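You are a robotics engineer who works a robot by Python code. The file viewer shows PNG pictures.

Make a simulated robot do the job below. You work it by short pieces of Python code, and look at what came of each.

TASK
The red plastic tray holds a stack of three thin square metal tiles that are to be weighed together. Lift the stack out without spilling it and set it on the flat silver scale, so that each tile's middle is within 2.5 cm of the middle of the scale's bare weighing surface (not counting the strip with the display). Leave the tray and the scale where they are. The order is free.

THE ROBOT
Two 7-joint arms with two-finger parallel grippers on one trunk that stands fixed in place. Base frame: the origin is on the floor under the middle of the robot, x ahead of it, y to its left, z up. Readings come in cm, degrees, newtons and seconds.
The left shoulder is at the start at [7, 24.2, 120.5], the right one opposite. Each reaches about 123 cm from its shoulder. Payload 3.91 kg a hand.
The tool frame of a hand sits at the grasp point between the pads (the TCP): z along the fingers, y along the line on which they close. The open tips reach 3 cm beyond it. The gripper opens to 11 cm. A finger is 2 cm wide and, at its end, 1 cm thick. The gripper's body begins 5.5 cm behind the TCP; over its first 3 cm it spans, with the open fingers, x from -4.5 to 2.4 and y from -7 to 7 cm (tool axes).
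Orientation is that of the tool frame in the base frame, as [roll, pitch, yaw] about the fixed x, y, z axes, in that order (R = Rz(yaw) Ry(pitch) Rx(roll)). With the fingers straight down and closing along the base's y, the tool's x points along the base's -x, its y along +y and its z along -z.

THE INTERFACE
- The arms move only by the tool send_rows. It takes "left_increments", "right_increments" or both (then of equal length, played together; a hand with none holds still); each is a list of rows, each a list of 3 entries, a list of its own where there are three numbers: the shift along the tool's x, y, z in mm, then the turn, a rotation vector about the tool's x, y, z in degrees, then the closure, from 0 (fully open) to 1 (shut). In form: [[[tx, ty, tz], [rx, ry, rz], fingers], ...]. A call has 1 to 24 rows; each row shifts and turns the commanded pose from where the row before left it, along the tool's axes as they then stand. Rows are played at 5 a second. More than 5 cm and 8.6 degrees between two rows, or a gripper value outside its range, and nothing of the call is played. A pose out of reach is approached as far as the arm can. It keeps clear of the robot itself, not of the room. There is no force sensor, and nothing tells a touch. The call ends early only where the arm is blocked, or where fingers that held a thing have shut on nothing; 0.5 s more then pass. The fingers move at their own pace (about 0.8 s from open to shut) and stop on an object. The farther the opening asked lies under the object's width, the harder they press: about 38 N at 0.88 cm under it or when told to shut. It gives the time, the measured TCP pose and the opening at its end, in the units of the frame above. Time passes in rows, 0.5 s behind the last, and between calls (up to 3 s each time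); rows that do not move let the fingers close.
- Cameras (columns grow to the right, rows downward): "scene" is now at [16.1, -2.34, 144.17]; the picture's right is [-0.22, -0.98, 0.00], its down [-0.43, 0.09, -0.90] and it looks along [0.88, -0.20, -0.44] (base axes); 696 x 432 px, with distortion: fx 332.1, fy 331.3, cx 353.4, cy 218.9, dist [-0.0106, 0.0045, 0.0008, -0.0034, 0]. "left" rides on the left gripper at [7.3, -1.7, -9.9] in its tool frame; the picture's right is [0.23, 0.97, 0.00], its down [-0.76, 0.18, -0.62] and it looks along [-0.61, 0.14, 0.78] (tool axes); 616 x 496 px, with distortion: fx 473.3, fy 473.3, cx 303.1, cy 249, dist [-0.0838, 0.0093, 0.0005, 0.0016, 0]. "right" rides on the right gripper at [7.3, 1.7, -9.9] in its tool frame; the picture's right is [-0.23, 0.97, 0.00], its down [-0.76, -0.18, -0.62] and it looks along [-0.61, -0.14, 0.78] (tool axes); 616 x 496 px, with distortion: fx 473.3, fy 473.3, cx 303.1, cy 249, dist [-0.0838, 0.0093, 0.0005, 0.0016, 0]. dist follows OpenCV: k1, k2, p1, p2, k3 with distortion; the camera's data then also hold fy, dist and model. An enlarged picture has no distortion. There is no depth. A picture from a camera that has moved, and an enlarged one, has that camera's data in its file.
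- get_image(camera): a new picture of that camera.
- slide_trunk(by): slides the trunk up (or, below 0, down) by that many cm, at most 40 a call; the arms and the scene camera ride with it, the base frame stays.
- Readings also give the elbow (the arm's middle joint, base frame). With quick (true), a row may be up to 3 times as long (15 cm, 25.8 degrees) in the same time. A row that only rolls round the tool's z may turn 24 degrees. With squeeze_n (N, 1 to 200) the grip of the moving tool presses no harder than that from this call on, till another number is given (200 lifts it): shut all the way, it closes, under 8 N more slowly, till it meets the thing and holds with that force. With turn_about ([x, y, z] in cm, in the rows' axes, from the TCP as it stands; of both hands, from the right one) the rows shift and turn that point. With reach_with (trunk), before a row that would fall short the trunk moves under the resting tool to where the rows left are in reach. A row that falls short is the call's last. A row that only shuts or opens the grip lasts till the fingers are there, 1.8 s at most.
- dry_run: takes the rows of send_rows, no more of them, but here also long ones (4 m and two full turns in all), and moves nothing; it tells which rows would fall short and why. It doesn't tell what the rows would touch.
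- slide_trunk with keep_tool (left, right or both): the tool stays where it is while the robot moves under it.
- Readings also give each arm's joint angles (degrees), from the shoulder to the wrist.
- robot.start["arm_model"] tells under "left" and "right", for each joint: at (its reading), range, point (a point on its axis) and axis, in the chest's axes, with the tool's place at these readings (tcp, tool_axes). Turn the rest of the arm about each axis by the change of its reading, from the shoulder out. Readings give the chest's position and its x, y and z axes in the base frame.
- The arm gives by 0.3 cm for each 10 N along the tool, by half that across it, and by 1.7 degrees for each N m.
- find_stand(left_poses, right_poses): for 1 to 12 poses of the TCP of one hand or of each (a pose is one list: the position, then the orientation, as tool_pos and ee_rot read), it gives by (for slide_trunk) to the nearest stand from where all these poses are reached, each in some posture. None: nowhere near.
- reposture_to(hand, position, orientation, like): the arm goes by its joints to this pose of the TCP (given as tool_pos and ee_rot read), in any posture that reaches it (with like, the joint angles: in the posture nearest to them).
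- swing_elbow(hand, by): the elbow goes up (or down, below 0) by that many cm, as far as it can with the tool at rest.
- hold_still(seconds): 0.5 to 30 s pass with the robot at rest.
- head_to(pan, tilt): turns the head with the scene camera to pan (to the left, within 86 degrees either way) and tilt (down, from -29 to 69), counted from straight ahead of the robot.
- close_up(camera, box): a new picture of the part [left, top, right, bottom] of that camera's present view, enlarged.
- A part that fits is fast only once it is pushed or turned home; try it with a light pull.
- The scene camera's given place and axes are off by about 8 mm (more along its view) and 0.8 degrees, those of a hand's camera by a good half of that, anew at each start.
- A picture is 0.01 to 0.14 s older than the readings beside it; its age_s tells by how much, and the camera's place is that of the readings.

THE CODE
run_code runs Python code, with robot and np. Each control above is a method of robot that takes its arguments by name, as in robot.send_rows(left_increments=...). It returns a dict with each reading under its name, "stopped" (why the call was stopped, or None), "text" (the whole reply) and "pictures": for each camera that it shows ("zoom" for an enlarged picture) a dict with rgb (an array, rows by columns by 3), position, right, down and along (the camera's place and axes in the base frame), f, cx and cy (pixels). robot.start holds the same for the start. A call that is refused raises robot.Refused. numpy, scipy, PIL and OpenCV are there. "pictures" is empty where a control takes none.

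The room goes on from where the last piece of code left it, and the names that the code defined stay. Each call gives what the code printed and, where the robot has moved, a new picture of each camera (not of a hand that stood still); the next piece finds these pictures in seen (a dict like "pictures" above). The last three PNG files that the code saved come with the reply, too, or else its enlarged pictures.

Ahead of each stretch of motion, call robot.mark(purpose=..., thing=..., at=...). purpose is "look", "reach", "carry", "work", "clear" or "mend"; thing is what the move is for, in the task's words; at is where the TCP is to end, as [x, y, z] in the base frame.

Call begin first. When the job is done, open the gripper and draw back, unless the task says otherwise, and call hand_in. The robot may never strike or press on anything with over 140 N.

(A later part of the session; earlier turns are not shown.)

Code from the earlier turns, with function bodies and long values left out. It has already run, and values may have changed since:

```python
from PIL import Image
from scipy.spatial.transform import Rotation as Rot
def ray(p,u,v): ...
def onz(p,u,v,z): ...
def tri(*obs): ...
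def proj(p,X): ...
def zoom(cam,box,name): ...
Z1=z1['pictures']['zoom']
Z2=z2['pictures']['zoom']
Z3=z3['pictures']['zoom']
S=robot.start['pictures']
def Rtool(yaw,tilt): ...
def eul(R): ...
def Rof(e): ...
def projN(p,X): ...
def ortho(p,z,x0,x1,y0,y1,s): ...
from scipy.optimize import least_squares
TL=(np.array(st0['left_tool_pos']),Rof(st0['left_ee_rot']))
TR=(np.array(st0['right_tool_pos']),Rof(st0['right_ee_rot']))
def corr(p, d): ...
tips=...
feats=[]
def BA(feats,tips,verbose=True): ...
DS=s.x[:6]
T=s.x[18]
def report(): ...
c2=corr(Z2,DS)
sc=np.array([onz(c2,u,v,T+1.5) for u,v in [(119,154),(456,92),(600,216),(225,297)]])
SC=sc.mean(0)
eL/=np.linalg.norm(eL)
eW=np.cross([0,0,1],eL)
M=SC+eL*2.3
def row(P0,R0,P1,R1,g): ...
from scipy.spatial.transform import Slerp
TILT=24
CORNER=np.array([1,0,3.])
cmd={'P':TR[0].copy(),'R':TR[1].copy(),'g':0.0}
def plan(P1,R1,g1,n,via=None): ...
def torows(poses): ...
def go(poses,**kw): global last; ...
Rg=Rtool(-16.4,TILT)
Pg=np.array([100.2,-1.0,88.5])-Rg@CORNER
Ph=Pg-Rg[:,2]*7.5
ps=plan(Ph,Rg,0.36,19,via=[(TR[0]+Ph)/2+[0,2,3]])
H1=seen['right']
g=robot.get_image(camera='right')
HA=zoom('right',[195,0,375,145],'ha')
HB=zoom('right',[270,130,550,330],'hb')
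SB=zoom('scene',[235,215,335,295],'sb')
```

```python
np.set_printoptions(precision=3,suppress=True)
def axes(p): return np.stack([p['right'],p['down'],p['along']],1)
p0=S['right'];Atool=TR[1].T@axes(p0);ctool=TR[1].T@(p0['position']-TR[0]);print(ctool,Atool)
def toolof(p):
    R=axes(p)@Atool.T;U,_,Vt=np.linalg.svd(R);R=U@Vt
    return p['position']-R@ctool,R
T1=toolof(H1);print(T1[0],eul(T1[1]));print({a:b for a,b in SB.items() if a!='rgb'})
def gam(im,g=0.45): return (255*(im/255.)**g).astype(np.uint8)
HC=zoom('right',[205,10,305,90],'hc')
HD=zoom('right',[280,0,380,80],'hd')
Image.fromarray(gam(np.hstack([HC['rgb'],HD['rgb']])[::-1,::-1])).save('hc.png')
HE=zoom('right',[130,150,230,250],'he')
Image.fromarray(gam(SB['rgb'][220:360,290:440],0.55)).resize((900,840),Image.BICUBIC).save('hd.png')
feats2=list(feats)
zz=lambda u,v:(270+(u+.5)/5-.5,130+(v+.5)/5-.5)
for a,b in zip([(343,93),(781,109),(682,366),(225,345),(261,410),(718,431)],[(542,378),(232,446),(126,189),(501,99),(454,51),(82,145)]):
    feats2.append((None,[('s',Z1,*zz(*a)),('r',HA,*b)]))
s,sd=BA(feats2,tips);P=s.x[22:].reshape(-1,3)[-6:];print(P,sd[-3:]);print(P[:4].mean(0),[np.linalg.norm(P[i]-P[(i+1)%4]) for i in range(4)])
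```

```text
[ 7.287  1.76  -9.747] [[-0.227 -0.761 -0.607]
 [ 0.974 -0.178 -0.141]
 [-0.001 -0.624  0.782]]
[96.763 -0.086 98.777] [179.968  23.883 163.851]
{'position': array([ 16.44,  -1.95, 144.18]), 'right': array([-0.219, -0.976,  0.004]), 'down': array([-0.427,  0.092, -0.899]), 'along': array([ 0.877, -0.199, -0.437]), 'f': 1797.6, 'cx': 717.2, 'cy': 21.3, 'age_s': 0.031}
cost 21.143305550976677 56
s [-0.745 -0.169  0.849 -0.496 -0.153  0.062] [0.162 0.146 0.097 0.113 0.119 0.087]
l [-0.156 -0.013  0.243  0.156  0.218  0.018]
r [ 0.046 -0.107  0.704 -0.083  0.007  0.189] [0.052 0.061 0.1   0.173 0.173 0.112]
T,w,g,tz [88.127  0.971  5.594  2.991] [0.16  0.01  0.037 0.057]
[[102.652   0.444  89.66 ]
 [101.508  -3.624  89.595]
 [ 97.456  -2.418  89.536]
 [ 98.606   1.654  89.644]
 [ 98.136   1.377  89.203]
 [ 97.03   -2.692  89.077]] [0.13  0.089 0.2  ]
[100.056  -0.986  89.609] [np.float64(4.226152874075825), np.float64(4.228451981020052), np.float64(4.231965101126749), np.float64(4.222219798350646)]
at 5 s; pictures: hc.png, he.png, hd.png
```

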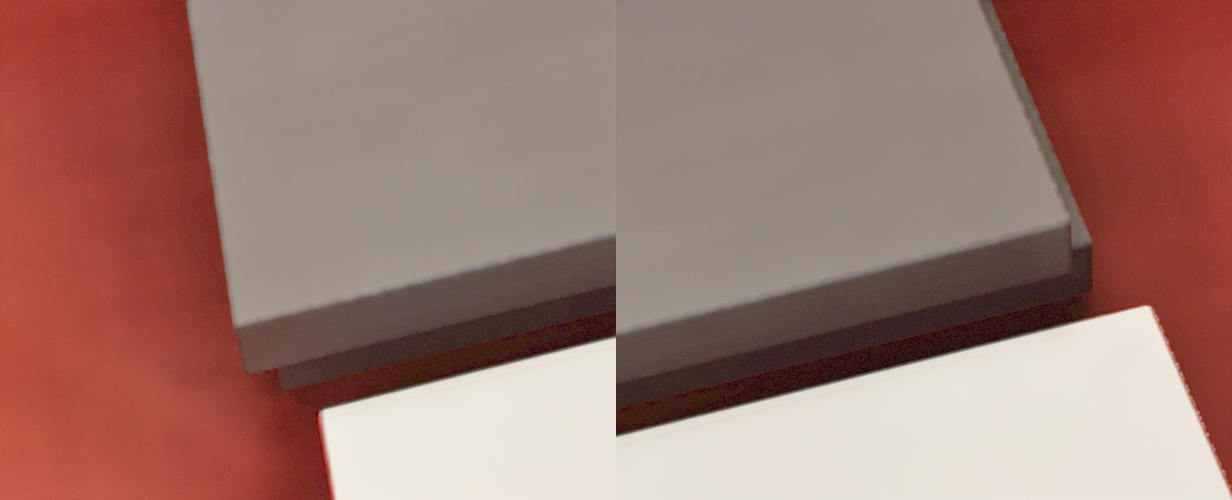

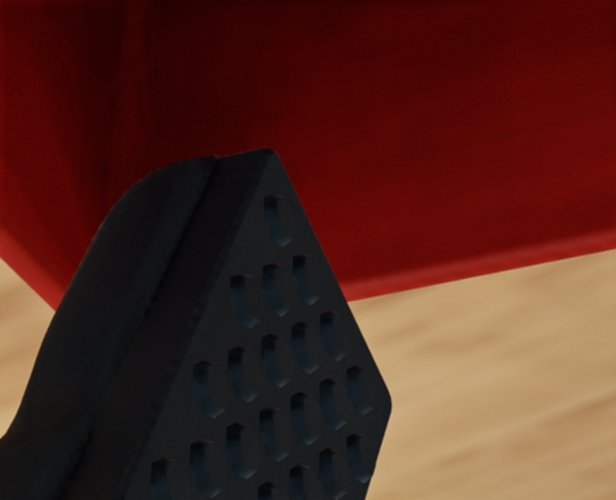

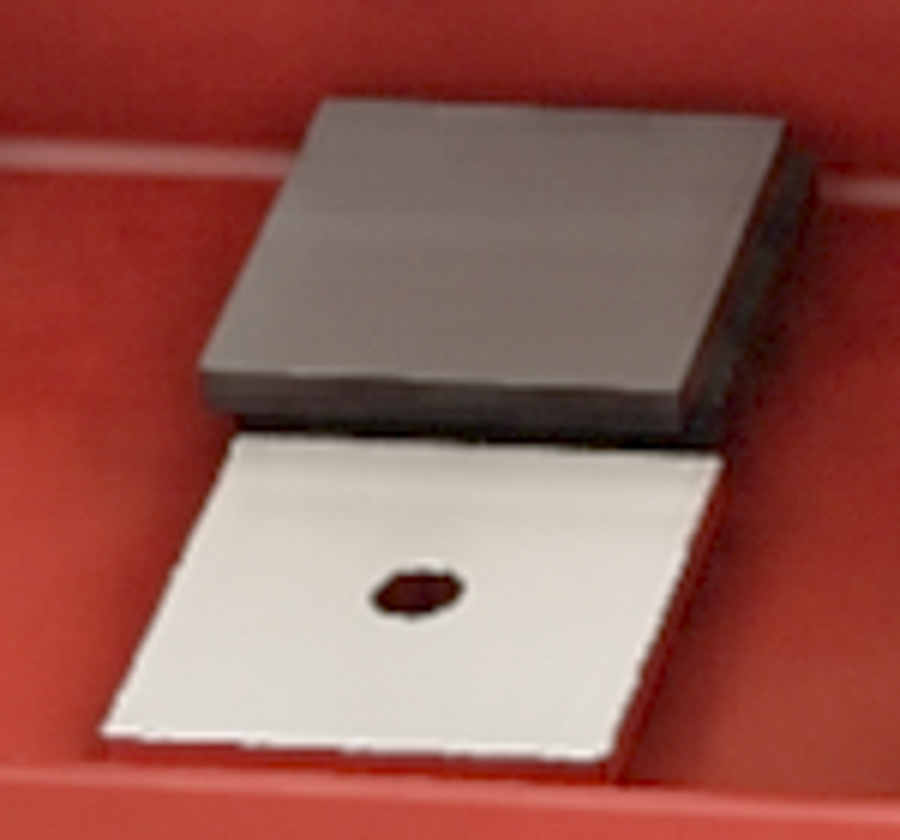

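```python
DS=s.x[:6];DR=s.x[12:18];T=s.x[18]
# layer thickness from the near vertical edges
cC=corr(HC,DR);cD=corr(HD,DR)
def below(p,top,bot,z):
    X=onz(p,*top,z); hs=np.linspace(0,1.5,301)
    e=[np.linalg.norm(projN(p,X-[0,0,h])-bot) for h in hs]; return X,hs[np.argmin(e)],min(e)
fD=lambda u,v:(615-u,499-v);fC=lambda u,v:(1231-u,499-v)
print(below(cD,fD(236,327),fD(246,373),89.61),below(cC,fC(1070,222),fC(1071,269),89.61),below(cC,fC(1090,243),fC(1091,289),89.18))
print(onz(cD,*fD(284,390),88.75))
report()
YAW=-16.2
u_=np.array([np.cos(np.radians(YAW)),np.sin(np.radians(YAW)),0]);v_=np.array([-u_[1],u_[0],0])
C0=np.array([100.06,-0.99,88.32])+0.1*u_-0.12*v_
Rg=Rtool(YAW,TILT)
Pg=C0-0.35*u_+[0,0,0.08]-Rg@CORNER
off=T1[0]-cmd['P'];print(off,Pg)
Rc=Rtool(YAW-0.2,TILT)
ps=plan(Pg-off+[0,0,0.55],Rc,0.40,9)
robot.mark(purpose='reach',thing='stack of three metal tiles',at=[float(a) for a in Pg])
r=go(ps)
H2=seen['right'];S2=seen['scene'];T2=toolof(H2);print(T2[0],eul(T2[1]))
HF=zoom('right',[150,70,460,310],'hf');SF=zoom('scene',[240,232,340,298],'sf')
Image.fromarray(gam(HF['rgb'],0.6)).resize((1232,1000),Image.BICUBIC).save('hf.png')
Image.fromarray(gam(SF['rgb'][100:320,220:480],0.6)).resize((1040,880),Image.BICUBIC).save('sf2.png')
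```

```text
(array([98.628,  1.642, 89.61 ]), np.float64(0.425), np.float64(0.49296834770117026)) (array([97.423, -2.402, 89.61 ]), np.float64(0.43), np.float64(0.6062318615949573)) (array([97.514, -2.612, 89.18 ]), np.float64(0.435), np.float64(0.33303352646164447))
[98.71   1.408 88.75 ]
stack [100.309  -1.005  89.427] [4.273 4.3   4.304 4.243] [-106.368  163.857   72.871  -16.544]
tray bottom [91.185  9.559 88.127] [86.596 -5.532 88.127]
rim [[105.047   5.35   92.527]
 [100.653  -9.685  92.527]
 [ 86.454  -5.493  92.527]
 [ 91.08    9.567  92.527]]
scale [[121.255 -17.454  89.627]
 [124.905 -38.96   89.627]
 [108.254 -41.812  89.627]
 [104.454 -20.125  89.627]] [114.717 -29.587  89.627] [21.813 16.893 22.017 17.012]
[-0.216 -0.034  0.278] [99.492 -0.95  91.547]
clock: 7.5
left_tool_pos: [61.47, 18.37, 116.17]
left_ee_rot: [180.0, -0.1, -179.9]
left_opening: 11.0
left_joint angles: [89.9, 50.2, -70.9, 124.0, 100.2, -105.7, 75.2]
left_elbow: [44.42, 63.48, 121.63]
right_tool_pos: [99.47, -0.99, 91.96]
right_ee_rot: [-179.9, 24.3, 163.7]
right_opening: 6.7
right_joint angles: [78.8, 17.9, -82.8, 72.9, 55.3, -82.0, 72.1]
right_elbow: [58.97, -37.34, 110.63]
right joints allow a turn about the tool's z of: [140.0, -250.0]
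trunk travel left (down, up): [-65.0, 29.0]
chest position: [1.35, 0.15, 120.44]
chest axes: [[0.9999, 0.0, -0.0108], [0.0, 1.0, -0.002], [0.0108, 0.002, 0.9999]]
head pan, tilt: [-12.6, 25.3]
stopped None cmd [99.708 -0.916 91.82 ] [180.   24.  163.6]
[96.763 -0.086 98.777] [179.968  23.883 163.851]
at 8 s; pictures: scene, right, sf.png, hf.png, sf2.png
```

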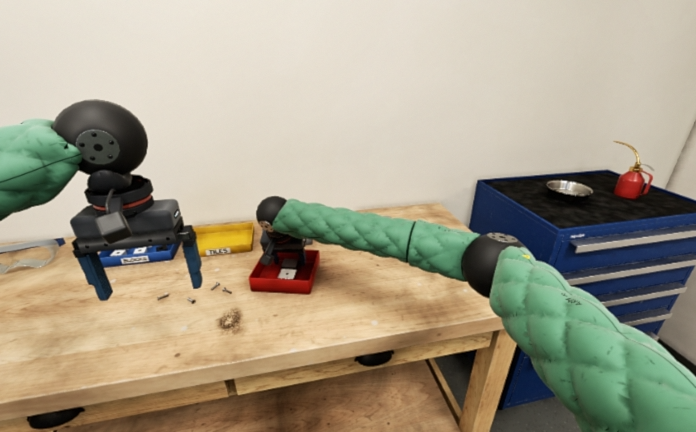

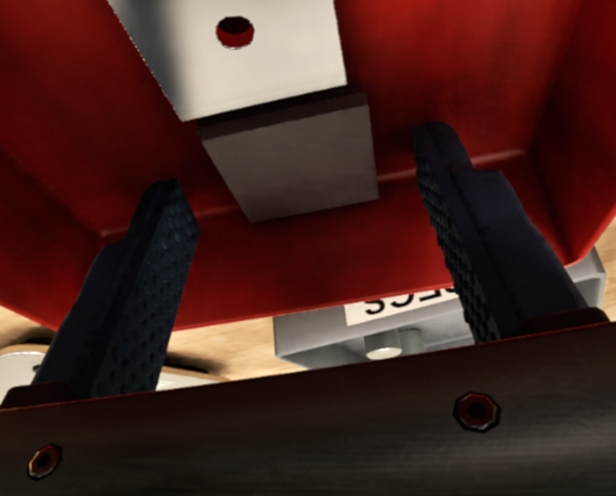

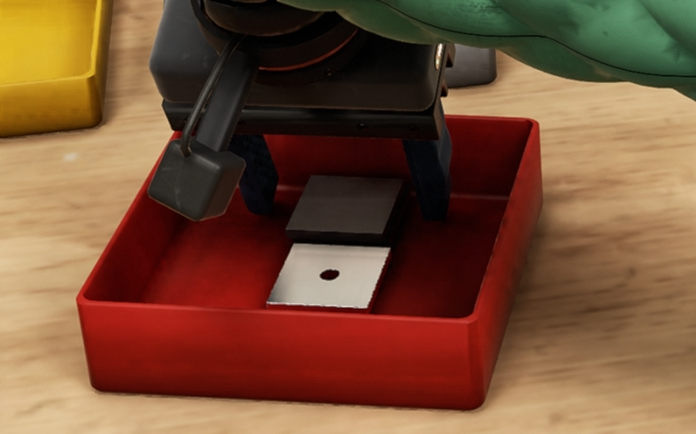

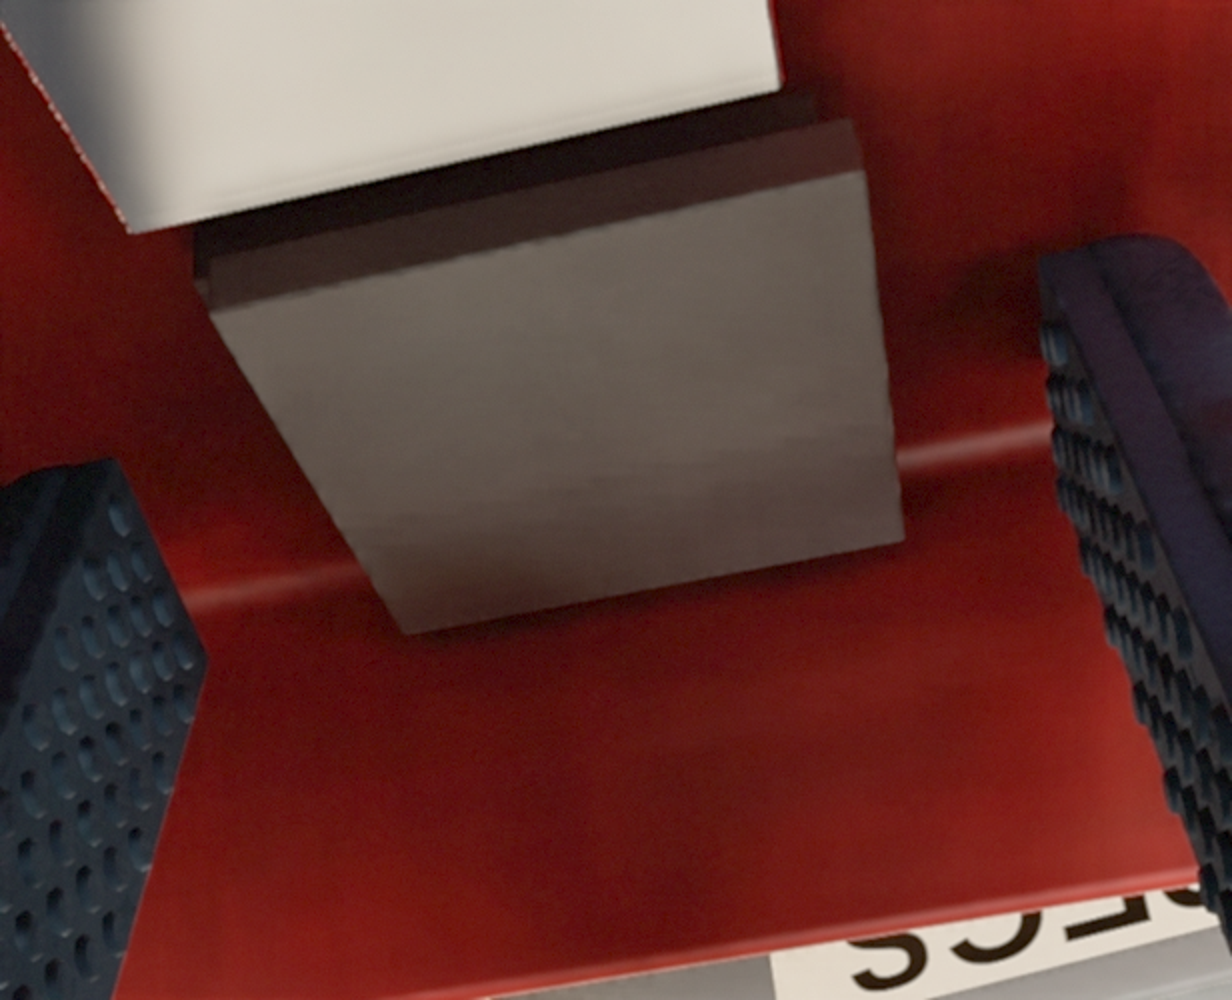

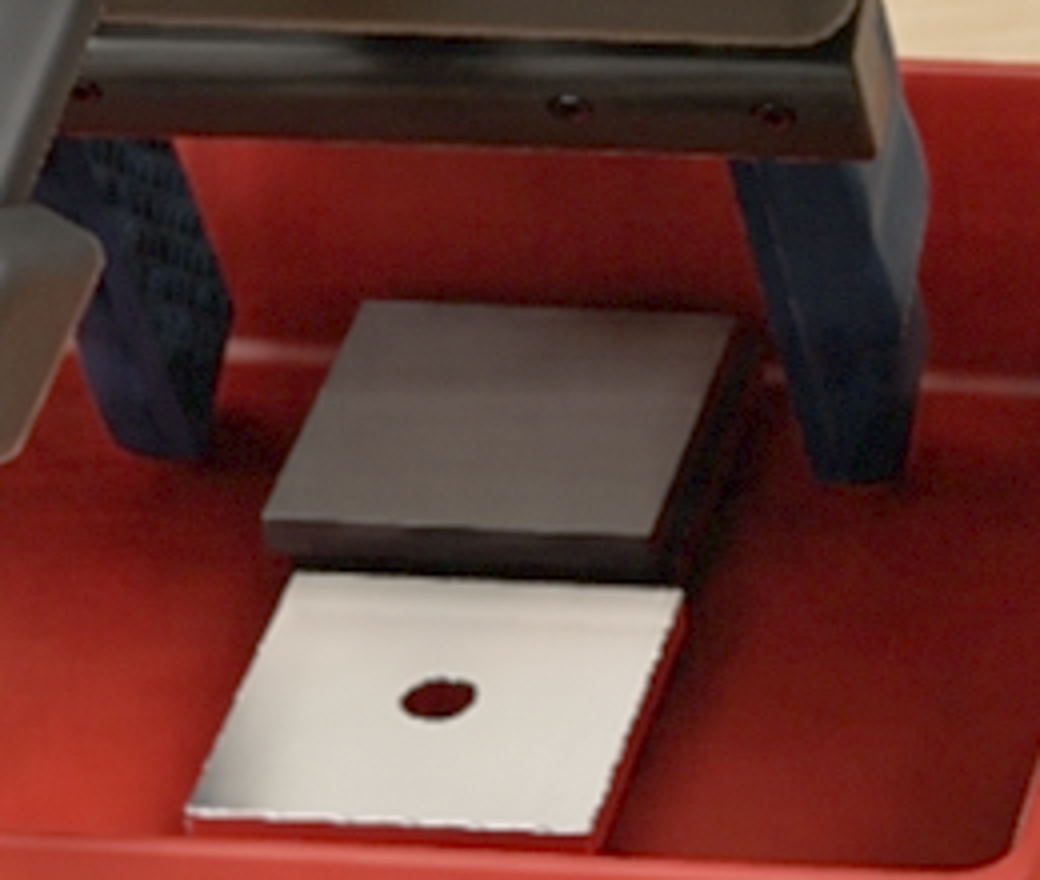

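```python
cn=np.array([7.3,1.7,-9.9])
def toolof(p):
    R=axes(p)@Atool.T;U,_,Vt=np.linalg.svd(R);R=U@Vt
    return p['position']-R@cn,R
for p in (S['right'],HA,HF,seen['right']):
    a,b=toolof(p);print(a,eul(b))
print(SF['position'],SB['position'])
hf=lambda u,v:((u+.5)/2-.5,(v+.5)/2-.5)
sf=lambda u,v:(220+(u+.5)/4-.5,100+(v+.5)/4-.5)
sb=lambda u,v:(290+(u+.5)/6-.5,220+(v+.5)/6-.5)
# observations: (cam, stand, pic, u, v)
F=[(h,[(c,0,p,u,v) for c,p,u,v in ob]) for h,ob in feats]
A0=[(343,93),(781,109),(682,366),(225,345),(261,410),(718,431)]
A1=[(542,378),(232,446),(126,189),(501,99),(454,51),(82,145)]
B1=[(323,99),(786,121),(680,393),(200,369),(236,434),(724,457)]
A2=[(904,540),(407,635),(210,314),(864,169),(781,88),(131,234)]
B2=[(363,301),(738,318),(651,536),(263,518),(294,571),(685,588)]
for i in range(6):
    F.append(('top' if i<4 else 'blk',[('s',0,Z1,*zz(*A0[i])),('r',1,HA,*A1[i]),('s',1,SB,*sb(*B1[i])),('r',2,HF,*hf(*A2[i])),('s',2,SF,*sf(*B2[i]))]))
TP=[(c,0,p,'r' if T_ is TR else 'l',sx,sy,u,v) for c,p,T_,sx,sy,u,v in tips]
TP+=[('r',1,HB,'r',1,1,321,25),('r',1,HE,'r',1,-1,273,149),('r',1,HE,'r',-1,-1,393,403),
('r',2,HF,'r',1,1,*hf(1038,258)),('r',2,HF,'r',1,-1,*hf(116,457)),('r',2,HF,'r',-1,-1,*hf(208,660)),
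('s',1,SB,'r',1,1,279,191),('s',1,SB,'r',1,-1,417,195),
('s',2,SF,'r',1,1,*sf(204,461)),('s',2,SF,'r',-1,1,*sf(234,308)),('s',2,SF,'r',1,-1,*sf(815,481))]
reads={0:TR,1:(np.array([96.73,-0.1,98.86]),Rof([179.9,23.9,163.8])),2:(np.array([99.47,-0.99,91.96]),Rof([-179.9,24.3,163.7]))}
camtool={0:toolof(S['right']),1:toolof(HA),2:toolof(HF)}
opens={0:11.0,1:7.0,2:6.68}
def BA2(F,TP):
    K=len(camtool)
    X0=[tri(*[o[2:] for o in f[1]])[0] for f in F]
    x0=np.concatenate([np.zeros(18),[88,1,0.08,3,89.6,89.1],np.zeros(12*K),np.ravel(X0)])
    def pose(x,k):
        d=x[24+12*k:30+12*k];P,R=camtool[k];return P+d[:3],Rot.from_rotvec(np.radians(d[3:])).as_matrix()@R
    def cam(x,c,k,p):
        if c=='s': return corr(p,x[:6]+x[30+12*k:36+12*k])
        if c=='l': return corr(p,x[6:12])
        P,R=pose(x,k);q=dict(p);q['position']=P+R@cn;q['right'],q['down'],q['along']=(R@Atool).T
        return corr(q,x[12:18])
    def res(x):
        T,w,g,tz,zt,zb=x[18:24];PP=x[24+12*K:].reshape(-1,3)
        r=[x[:6]/np.array([.45,.45,.8,.5,.5,.5]),x[6:12]/np.array([.27,.27,.45,.3,.3,.3]),x[12:18]/np.array([.27,.27,.45,.3,.3,.3]),[(w-1)/.05,(g-.05)/.07,(tz-3)/.06]]
        for k in range(K):
            r.append(x[24+12*k:36+12*k]/np.array([.05]*3+[.1]*3+[.04]*3+[.05]*3))
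            P,R=pose(x,k);r.append((P-reads[k][0])/.1);r.append(Rot.from_matrix(R@reads[k][1].T).as_rotvec(degrees=True)/.15)
        for c,k,p,hand,sx,sy,u,v in TP:
            P,R=pose(x,k) if hand=='r' else TL
            r.append((projN(cam(x,c,k,p),P+R@np.array([sx*w,sy*(opens[k]/2+g),tz]))-[u,v])/((3 if k==0 else 1.2) if c=='s' else 2.5))
        for (h,ob),X in zip(F,PP):
            for c,k,p,u,v in ob: r.append((projN(cam(x,c,k,p),X)-[u,v])/(0.6 if isinstance(h,str) else 1.0 if h is not None else 1.8))
            if h is not None: r.append([(X[2]-{'top':zt,'blk':zb,0:T}[h])/.01])
        return np.concatenate(r)
    s=least_squares(res,x0)
    C=np.linalg.inv(s.jac.T@s.jac); sd=np.sqrt(np.diag(C));x=s.x
    print('cost',2*s.cost,len(s.fun)-len(x0)); print('s',x[:6],sd[:6]);print('r',x[12:18],sd[12:18]);print('T,w,g,tz,zt,zb',x[18:24],sd[18:24])
    for k in range(K): print(k,x[24+12*k:36+12*k])
    return x,C,pose,cam,x[24+12*K:].reshape(-1,3)
x,Cv,pose,cam,PP=BA2(F,TP)
print(PP[-6:],PP[-6:-2].mean(0))
def gap(x):
    P,R=pose(x,2);return (P+R@np.array([x[19],0,x[21]]))[2]-x[22]
J=np.array([(gap(x+1e-4*e)-gap(x))/1e-4 for e in np.eye(len(x))]);print('corner rel top',gap(x),np.sqrt(J@Cv@J))
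P2,R2=pose(x,2);print(P2,eul(R2));d=P2+R2@CORNER-PP[-6:-2].mean(0);print(d@u_,d@v_,d[2])
Q=PP[-6:-2];print([np.degrees(np.arctan2(*(Q[(i+1)%4]-Q[i])[[1,0]])) for i in range(4)],[np.linalg.norm(Q[i]-Q[(i+1)%4]) for i in range(4)])
```

```text
[ 56.233 -30.8   114.637] [ 180.    -0.1 -180. ]
[96.851 -0.049 98.642] [179.968  23.883 163.851]
[99.402 -0.865 91.99 ] [-179.809   24.267  163.802]
[99.402 -0.865 91.99 ] [-179.809   24.267  163.802]
[ 16.46  -1.94 144.18] [ 16.44  -1.95 144.18]
cost 63.044543919317604 136
s [-0.873 -0.206  0.921 -0.633 -0.046  0.113] [0.142 0.134 0.108 0.083 0.091 0.089]
r [ 0.113 -0.159  0.862  0.151 -0.     0.2  ] [0.037 0.052 0.068 0.13  0.131 0.092]
T,w,g,tz,zt,zb [88.052  0.966  0.088  2.994 89.255 88.807] [0.15  0.008 0.018 0.057 0.075 0.076]
0 [-0.009 -0.022  0.036 -0.013 -0.025 -0.011 -0.005 -0.005  0.004 -0.005
 -0.003  0.002]
1 [-0.028 -0.006  0.036  0.008  0.034 -0.001  0.001  0.    -0.001 -0.002
  0.005 -0.   ]
2 [ 0.032 -0.027  0.019  0.027 -0.029  0.006 -0.003  0.003 -0.001  0.001
 -0.003 -0.   ]
[[102.966   0.415  89.255]
 [101.738  -3.681  89.253]
 [ 97.615  -2.446  89.256]
 [ 98.856   1.65   89.254]
 [ 98.376   1.367  88.812]
 [ 97.166  -2.72   88.801]] [100.294  -1.015  89.255]
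corner rel top -0.37144440542159884 0.03927949249219919
[99.434 -0.892 92.009] [-179.847   24.287  163.793]
-0.5373996355623507 -0.12925354492185842 -0.39097099978785366
[np.float64(-106.69631404308346), np.float64(163.334710813463), np.float64(73.14745264165659), np.float64(-16.725616058198845)] [np.float64(4.276093144135927), np.float64(4.303834289684679), np.float64(4.280634556269885), np.float64(4.292160858881593)]
at 8 s; pictures: none, as the robot has not moved
```

```python
H2=seen['right']
HG=zoom('right',[260,270,480,400],'hg')
HH=zoom('right',[185,0,285,80],'hh')
a=gam(H1['rgb'][::-1,::-1],0.7);b=gam(H2['rgb'][::-1,::-1],0.6)
Image.fromarray(gam(H1['rgb'][:400],0.7)).resize((1232,800),Image.BICUBIC).save('h1.png')
Image.fromarray(gam(H2['rgb'][:400],0.6)).resize((1232,800),Image.BICUBIC).save('h2.png')
Image.fromarray(np.hstack([HG['rgb'],gam(HH['rgb'],0.6)])).save('hgh.png')
```

```text
at 8 s; pictures: h1.png, h2.png, hgh.png
```

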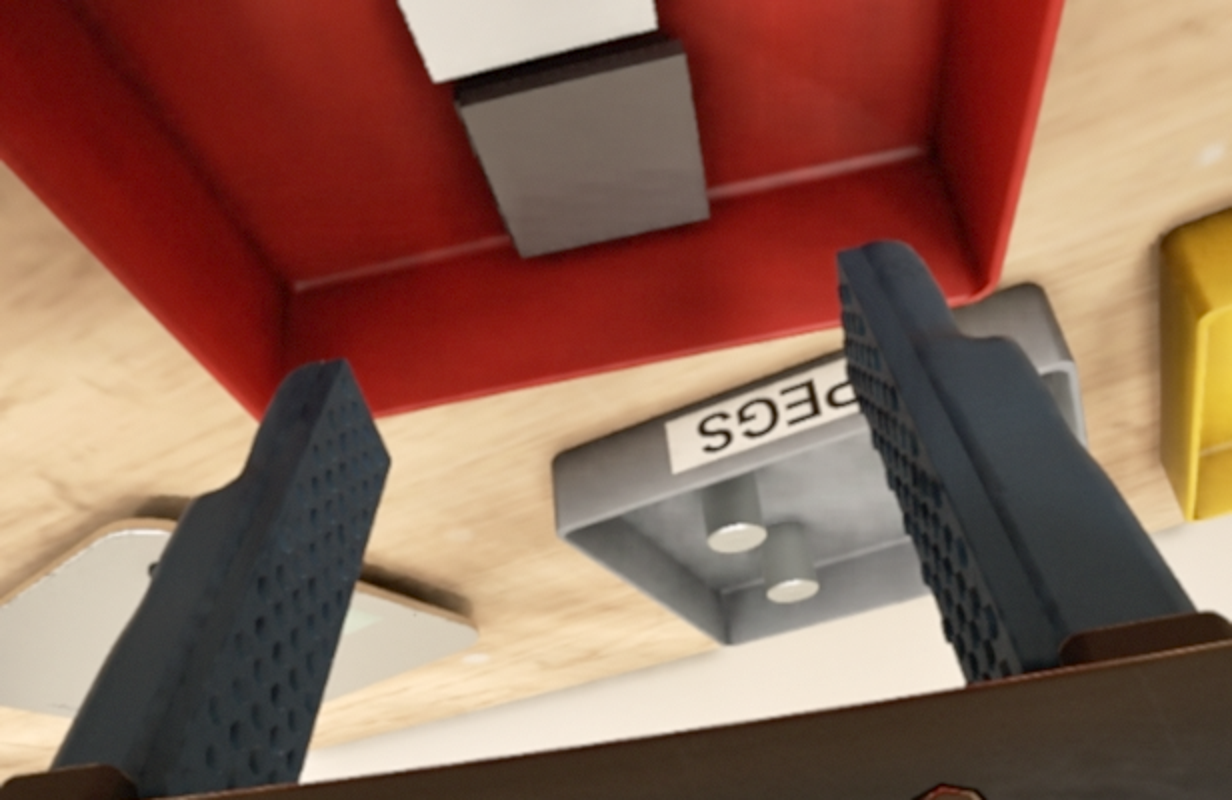

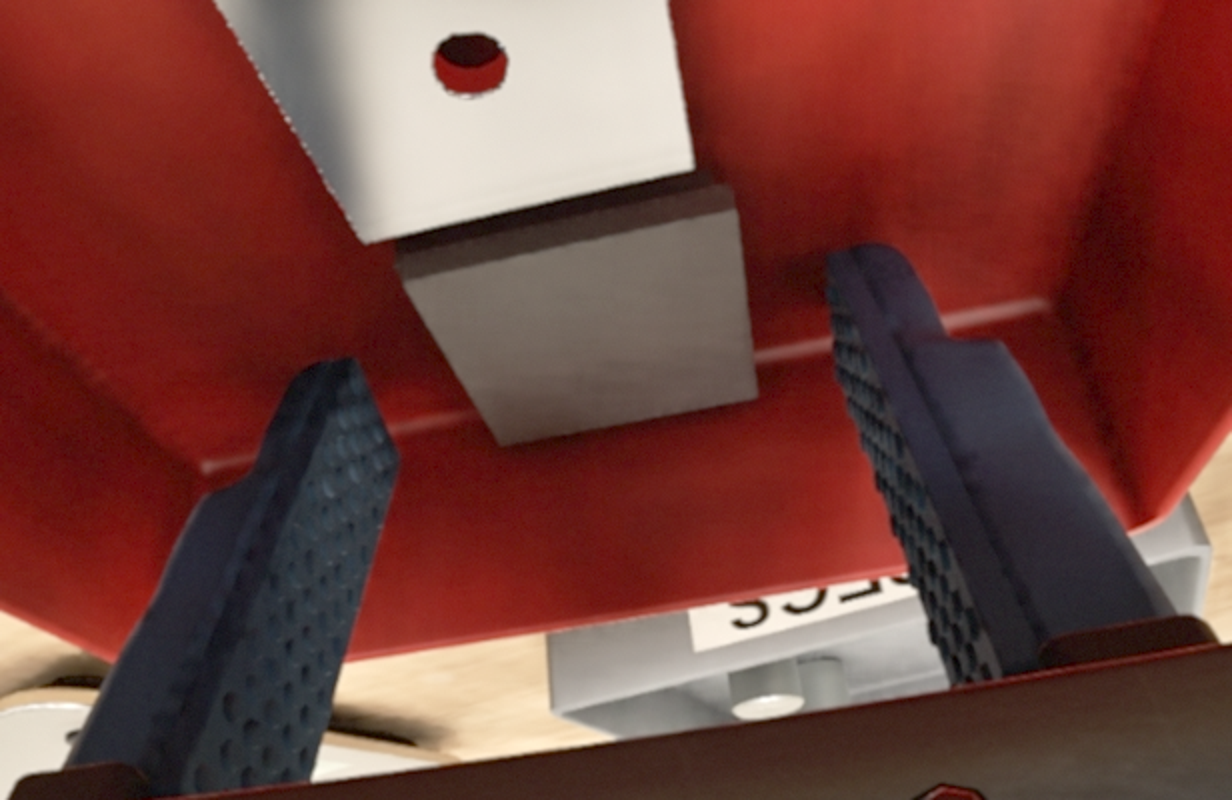

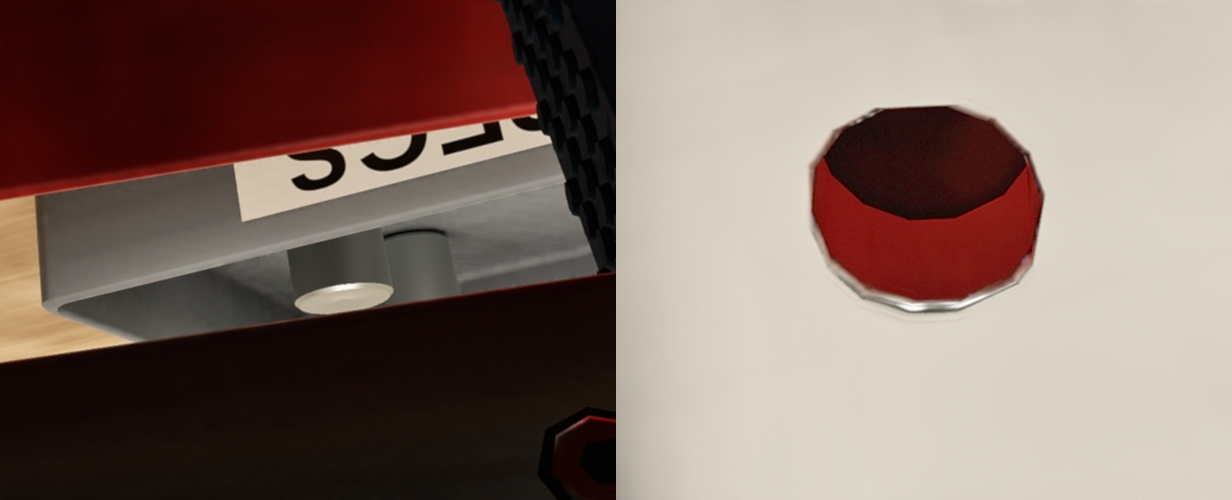

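```python
F3=list(F[:-6])
F3.append((0,[('r',1,H1,*hf(1211,154)),('s',0,Z1,113,131),('s',2,SF,70,157)]))
F3.append((0,[('r',1,H1,*hf(476,659)),('s',0,Z2,187,128)]))
F3.append((0,[('r',1,H1,*hf(458,536)),('s',0,Z2,90,240)]))
F3.append((None,[('r',1,HB,143,266),('r',2,HG,242,221),('s',0,Z1,427,36)]))
F3.append((None,[('r',1,HB,135,211),('s',0,Z1,429,65)]))
F3.append((None,[('r',1,HB,211,335),('r',2,HG,343,299),('s',0,Z3,310,142.5)]))
F3.append((None,[('r',1,H1,*hf(922,150)),('r',2,H2,*hf(1048,303)),('s',0,Z1,241,157)]))
F3.append((None,[('r',1,H1,*hf(295,287)),('r',2,H2,*hf(203,467))]))
F3.append(('blk',[('r',2,HH,928-616,207),('s',0,Z1,*zz(430,558)),('s',2,SF,*sf(439,698))]))
for h,ob in F3[-9:]: print(tri(*[(cam(x,c,k,p),u,v) for c,k,p,u,v in ob]))
F3+=F[-6:]
x,Cv,pose,cam,PP=BA2(F3,TP)
print(PP[-15:]);print('gap',gap(x))
print('hole depth',below(cam(x,'r',2,HH),(930-616,306),(925-616,219),x[23]))
print('tile',below(cam(x,'r',2,HF),hf(864,169),hf(851,120),x[22]))
HI=zoom('right',[180,85,280,165],'hi');HJ=zoom('right',[300,60,400,140],'hj')
acc=np.mean([np.hstack([zoom('right',[180,85,280,165],'t')['rgb'],zoom('right',[300,60,400,140],'t')['rgb']]) for i in range(4)],0)
SG=[zoom('scene',[262,250,312,282],'t') for i in range(4)]
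Image.fromarray(gam(acc[::-1,::-1],0.4)).save('hij.png')
Image.fromarray(gam(np.mean([a['rgb'] for a in SG],0),0.5)).resize((1392,868),Image.BICUBIC).save('sg.png')
SH=zoom('scene',[95,228,185,275],'sh')
```

```text
(array([108.823,  11.394,  88.062]), [0.009629778968612834, 0.02334080960459059, 0.029268629731523454])
(array([126.819, -22.605,  87.737]), [0.014211355800918573, 0.014211355800941952])
(array([114.483, -14.738,  87.814]), [0.032327327182741394, 0.03232732718272875])
(array([111.249,  -4.462,  90.217]), [0.03872524087517405, 0.0330441022882291, 0.06930772185745575])
(array([111.326,  -4.457,  88.351]), [0.0057884518256775775, 0.005788451825679562])
(array([115.885,  -4.285,  90.754]), [0.05694404843378876, 0.03257872739493229, 0.025704974216007467])
(array([104.534,   5.071,  88.396]), [0.013610925376066263, 0.014204542336453853, 0.027452450936890926])
(array([100.258,  -9.266,  88.335]), [0.005416281899874531, 0.0054162818998868805])
(array([95.741, -0.053, 88.802]), [0.003240505163406505, 0.001880758634640071, 0.0051195416460410965])
cost 68.43801617645546 159
s [-0.868 -0.171  0.892 -0.604 -0.048  0.101] [0.14  0.13  0.106 0.08  0.09  0.085]
r [ 0.136 -0.17   0.861  0.104 -0.089  0.196] [0.032 0.049 0.068 0.111 0.111 0.088]
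T,w,g,tz,zt,zb [87.917  0.966  0.088  2.993 89.268 88.812] [0.098 0.008 0.018 0.057 0.074 0.074]
0 [-0.004 -0.028  0.035 -0.019 -0.038 -0.006 -0.004 -0.005  0.005 -0.004
 -0.006 -0.007]
1 [-0.029 -0.002  0.038  0.004  0.036 -0.026  0.001  0.001 -0.001 -0.002
  0.006  0.   ]
2 [ 0.029 -0.035  0.027  0.037 -0.022  0.016 -0.004  0.004 -0.002  0.
 -0.001  0.007]
[[109.053  11.431  87.917]
 [126.523 -22.534  87.917]
 [114.33  -14.707  87.917]
 [111.205  -4.459  90.272]
 [111.236  -4.454  88.421]
 [115.577  -4.221  90.872]
 [104.55    5.057  88.392]
 [100.243  -9.272  88.35 ]
 [ 95.737  -0.049  88.811]
 [102.958   0.408  89.269]
 [101.728  -3.685  89.267]
 [ 97.608  -2.445  89.269]
 [ 98.852   1.648  89.267]
 [ 98.378   1.364  88.818]
 [ 97.164  -2.722  88.807]]
gap -0.375986068082824
hole depth (array([96.075, -0.284, 88.812]), np.float64(0.48), np.float64(1.614225167757987))
tile (array([98.846,  1.654, 89.268]), np.float64(0.425), np.float64(1.2167329259719182))
at 8 s; pictures: hij.png, sg.png, sh.png
```

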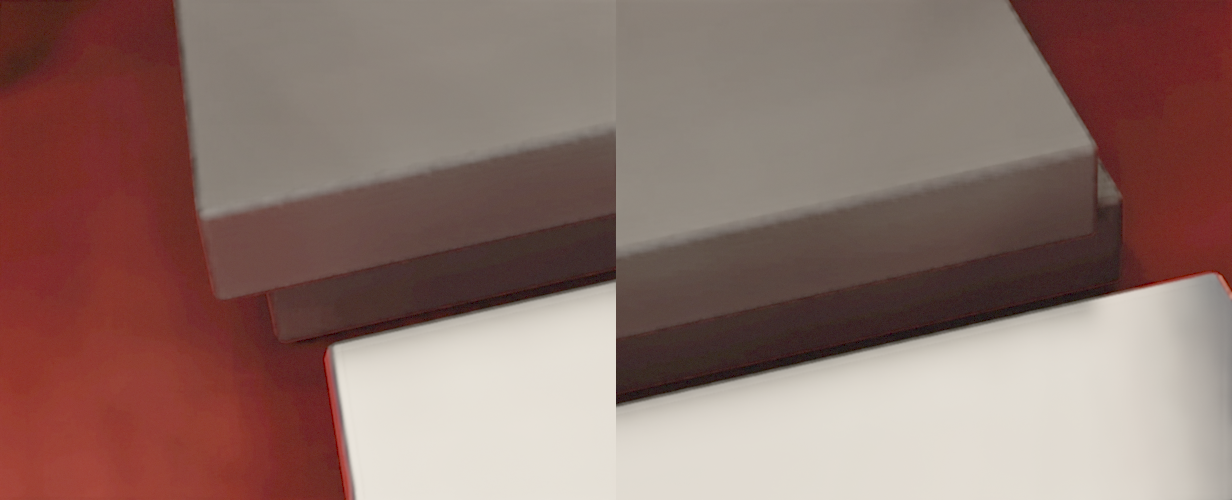

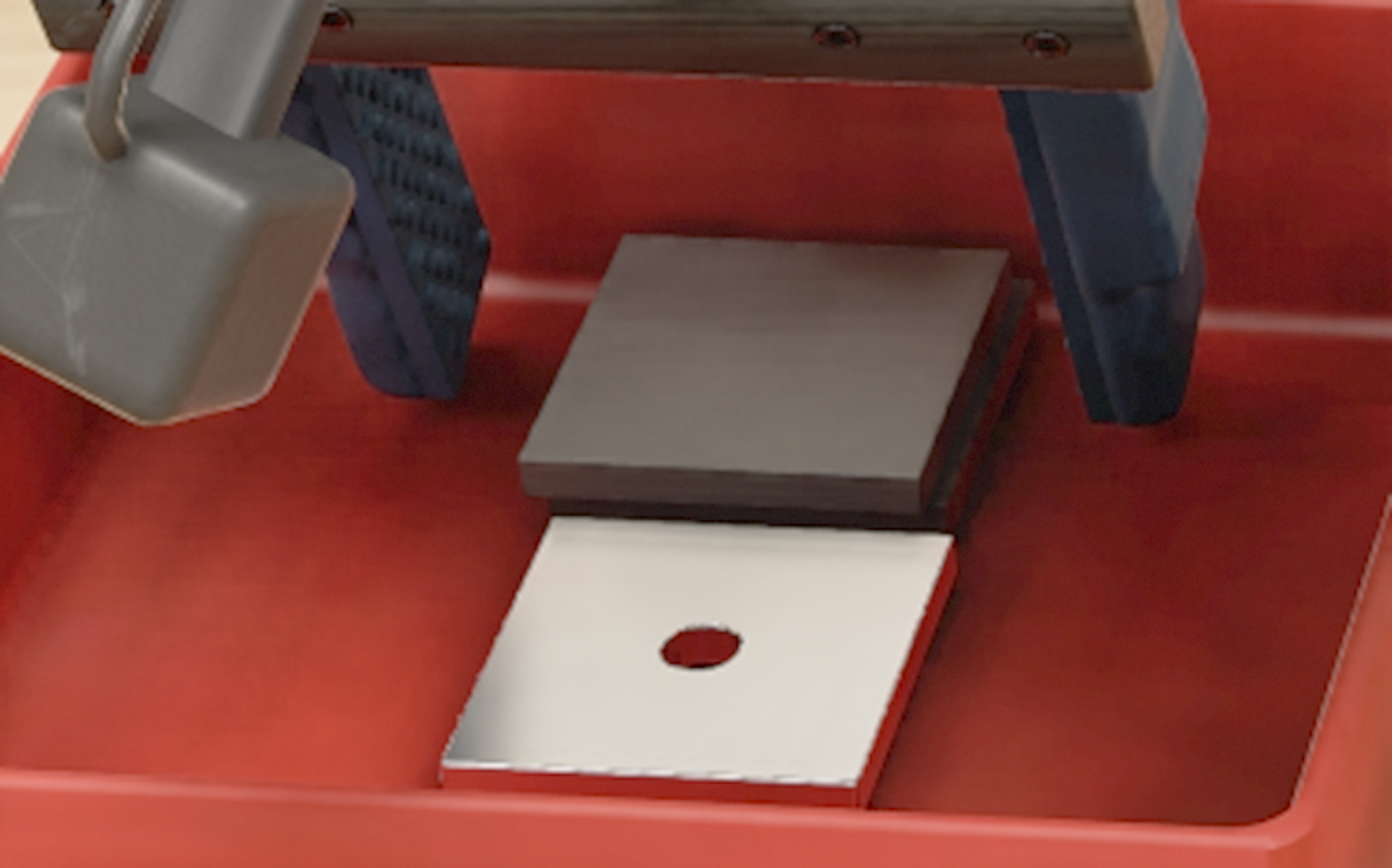

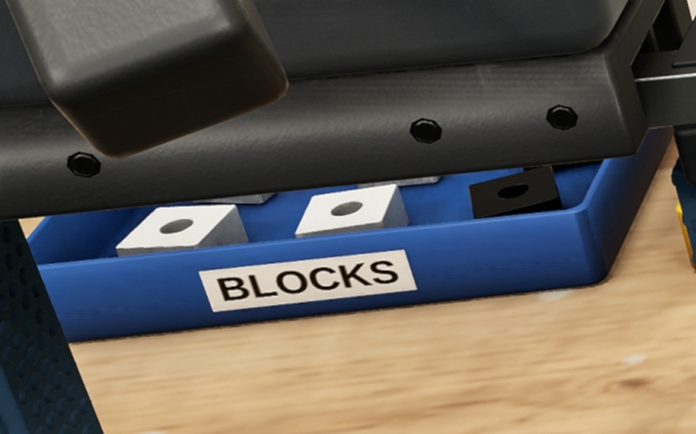

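```python
LA=zoom('left',[35,230,165,325],'la')
Image.fromarray(gam(LA['rgb'],0.7)).resize((1232,1000),Image.BICUBIC).save('la.png')
cl=cam(x,'l',0,LA)
YAW=-16.7
u_=np.array([np.cos(np.radians(YAW)),np.sin(np.radians(YAW)),0]);v_=np.array([-u_[1],u_[0],0])
CB=np.array([95.737,-0.049,88.81])
for du,dz in ((-2.15,0),(-2.15,-.45),(-2.65,0),(-3.0,0),(-3.5,0)):
    print(du,dz,[2*projN(cl,CB+u_*du+v_*sv*2.15+[0,0,dz]) for sv in (-1,1)])
SI=zoom('scene',[170,205,330,305],'si')
```

```text
-2.15 0 [array([198.162, 534.516]), array([566.835, 665.71 ])]
-2.15 -0.45 [array([214.038, 508.913]), array([579.761, 639.876])]
-2.65 0 [array([207.288, 506.91 ]), array([577.652, 639.524])]
-3.0 0 [array([213.735, 487.409]), array([585.291, 621.029])]
-3.5 0 [array([223.029, 459.292]), array([596.302, 594.371])]
at 8 s; pictures: la.png, si.png
```

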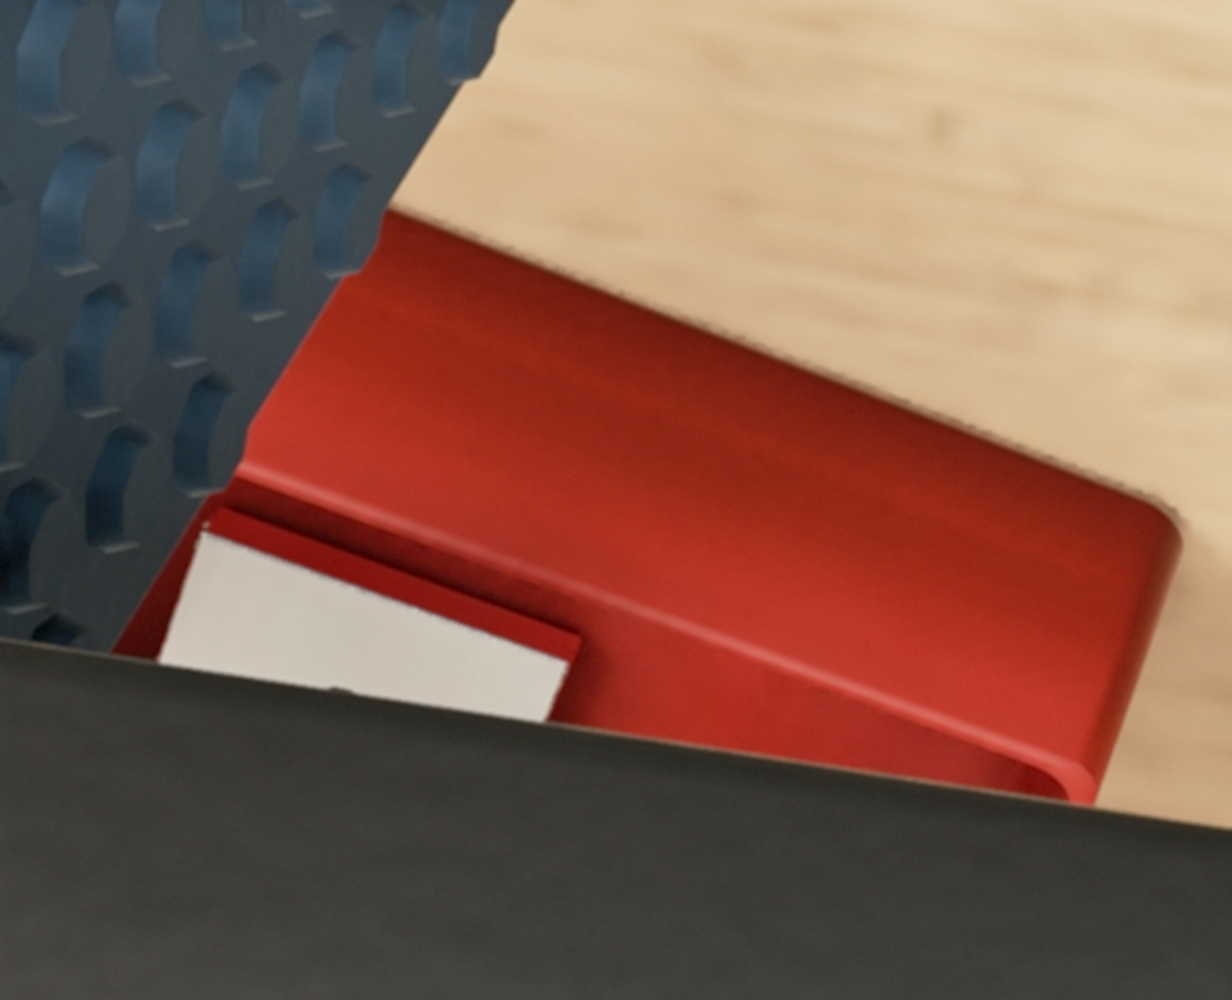

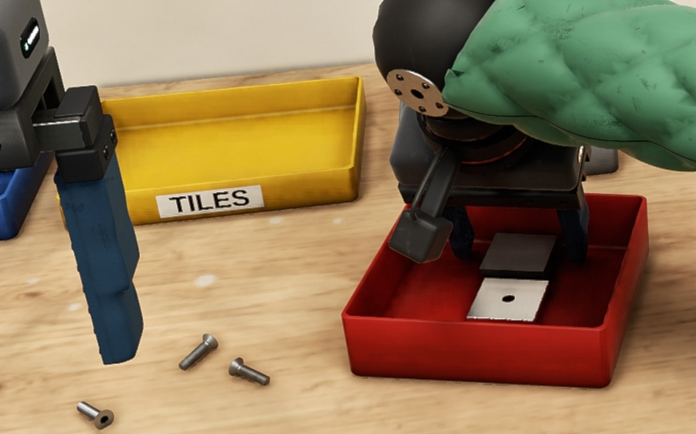

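```python
P2,R2=pose(x,2)
ZF=88.36
CT=PP[-6:-2].mean(0)
want=CT-0.3*u_-0.1*v_;want[2]=ZF+0.12
d=want-(P2+R2@CORNER);print(d)
Rc=Rot.from_euler('z',-0.45,degrees=True).as_matrix()@cmd['R']
ps=plan(cmd['P']+d,Rc,0.5,3)
ps+=[(ps[-1][0],Rc,1.0)]
robot.mark(purpose='reach',thing='the two stacked tiles',at=[float(a) for a in P2+d])
r=go(ps,squeeze_n=20)
HK=zoom('right',[150,70,460,310],'hk');SK=zoom('scene',[262,250,312,282],'sk')
a,b=toolof(HK);print(a,eul(b))
Image.fromarray(gam(HK['rgb'],0.6)).resize((1232,1000),Image.BICUBIC).save('hk.png')
Image.fromarray(gam(SK['rgb'],0.5)).resize((1392,868),Image.BICUBIC).save('sk.png')
```

```text
[ 0.232 -0.032 -0.391]
clock: 9.2
left_tool_pos: [61.46, 18.36, 116.17]
left_ee_rot: [180.0, -0.1, -179.9]
left_opening: 11.0
left_joint angles: [89.8, 50.2, -70.9, 124.0, 100.2, -105.7, 75.2]
left_elbow: [44.42, 63.48, 121.63]
right_tool_pos: [99.71, -0.95, 91.77]
right_ee_rot: [-179.7, 24.1, 163.4]
right_opening: 4.25
right_joint angles: [78.6, 17.6, -82.8, 72.1, 55.2, -82.0, 72.1]
right_elbow: [58.73, -37.39, 110.42]
right joints allow a turn about the tool's z of: [140.0, -250.0]
trunk travel left (down, up): [-65.0, 29.0]
chest position: [1.32, 0.14, 120.44]
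chest axes: [[0.9999, 0.0, -0.0106], [0.0, 1.0, -0.0019], [0.0106, 0.0019, 0.9999]]
head pan, tilt: [-12.6, 25.3]
stopped None cmd [99.94  -0.947 91.428] [-180.     24.    163.15]
[99.776 -0.959 91.557] [-179.722   24.025  163.35 ]
at 9 s; pictures: scene, right, hk.png, sk.png
```

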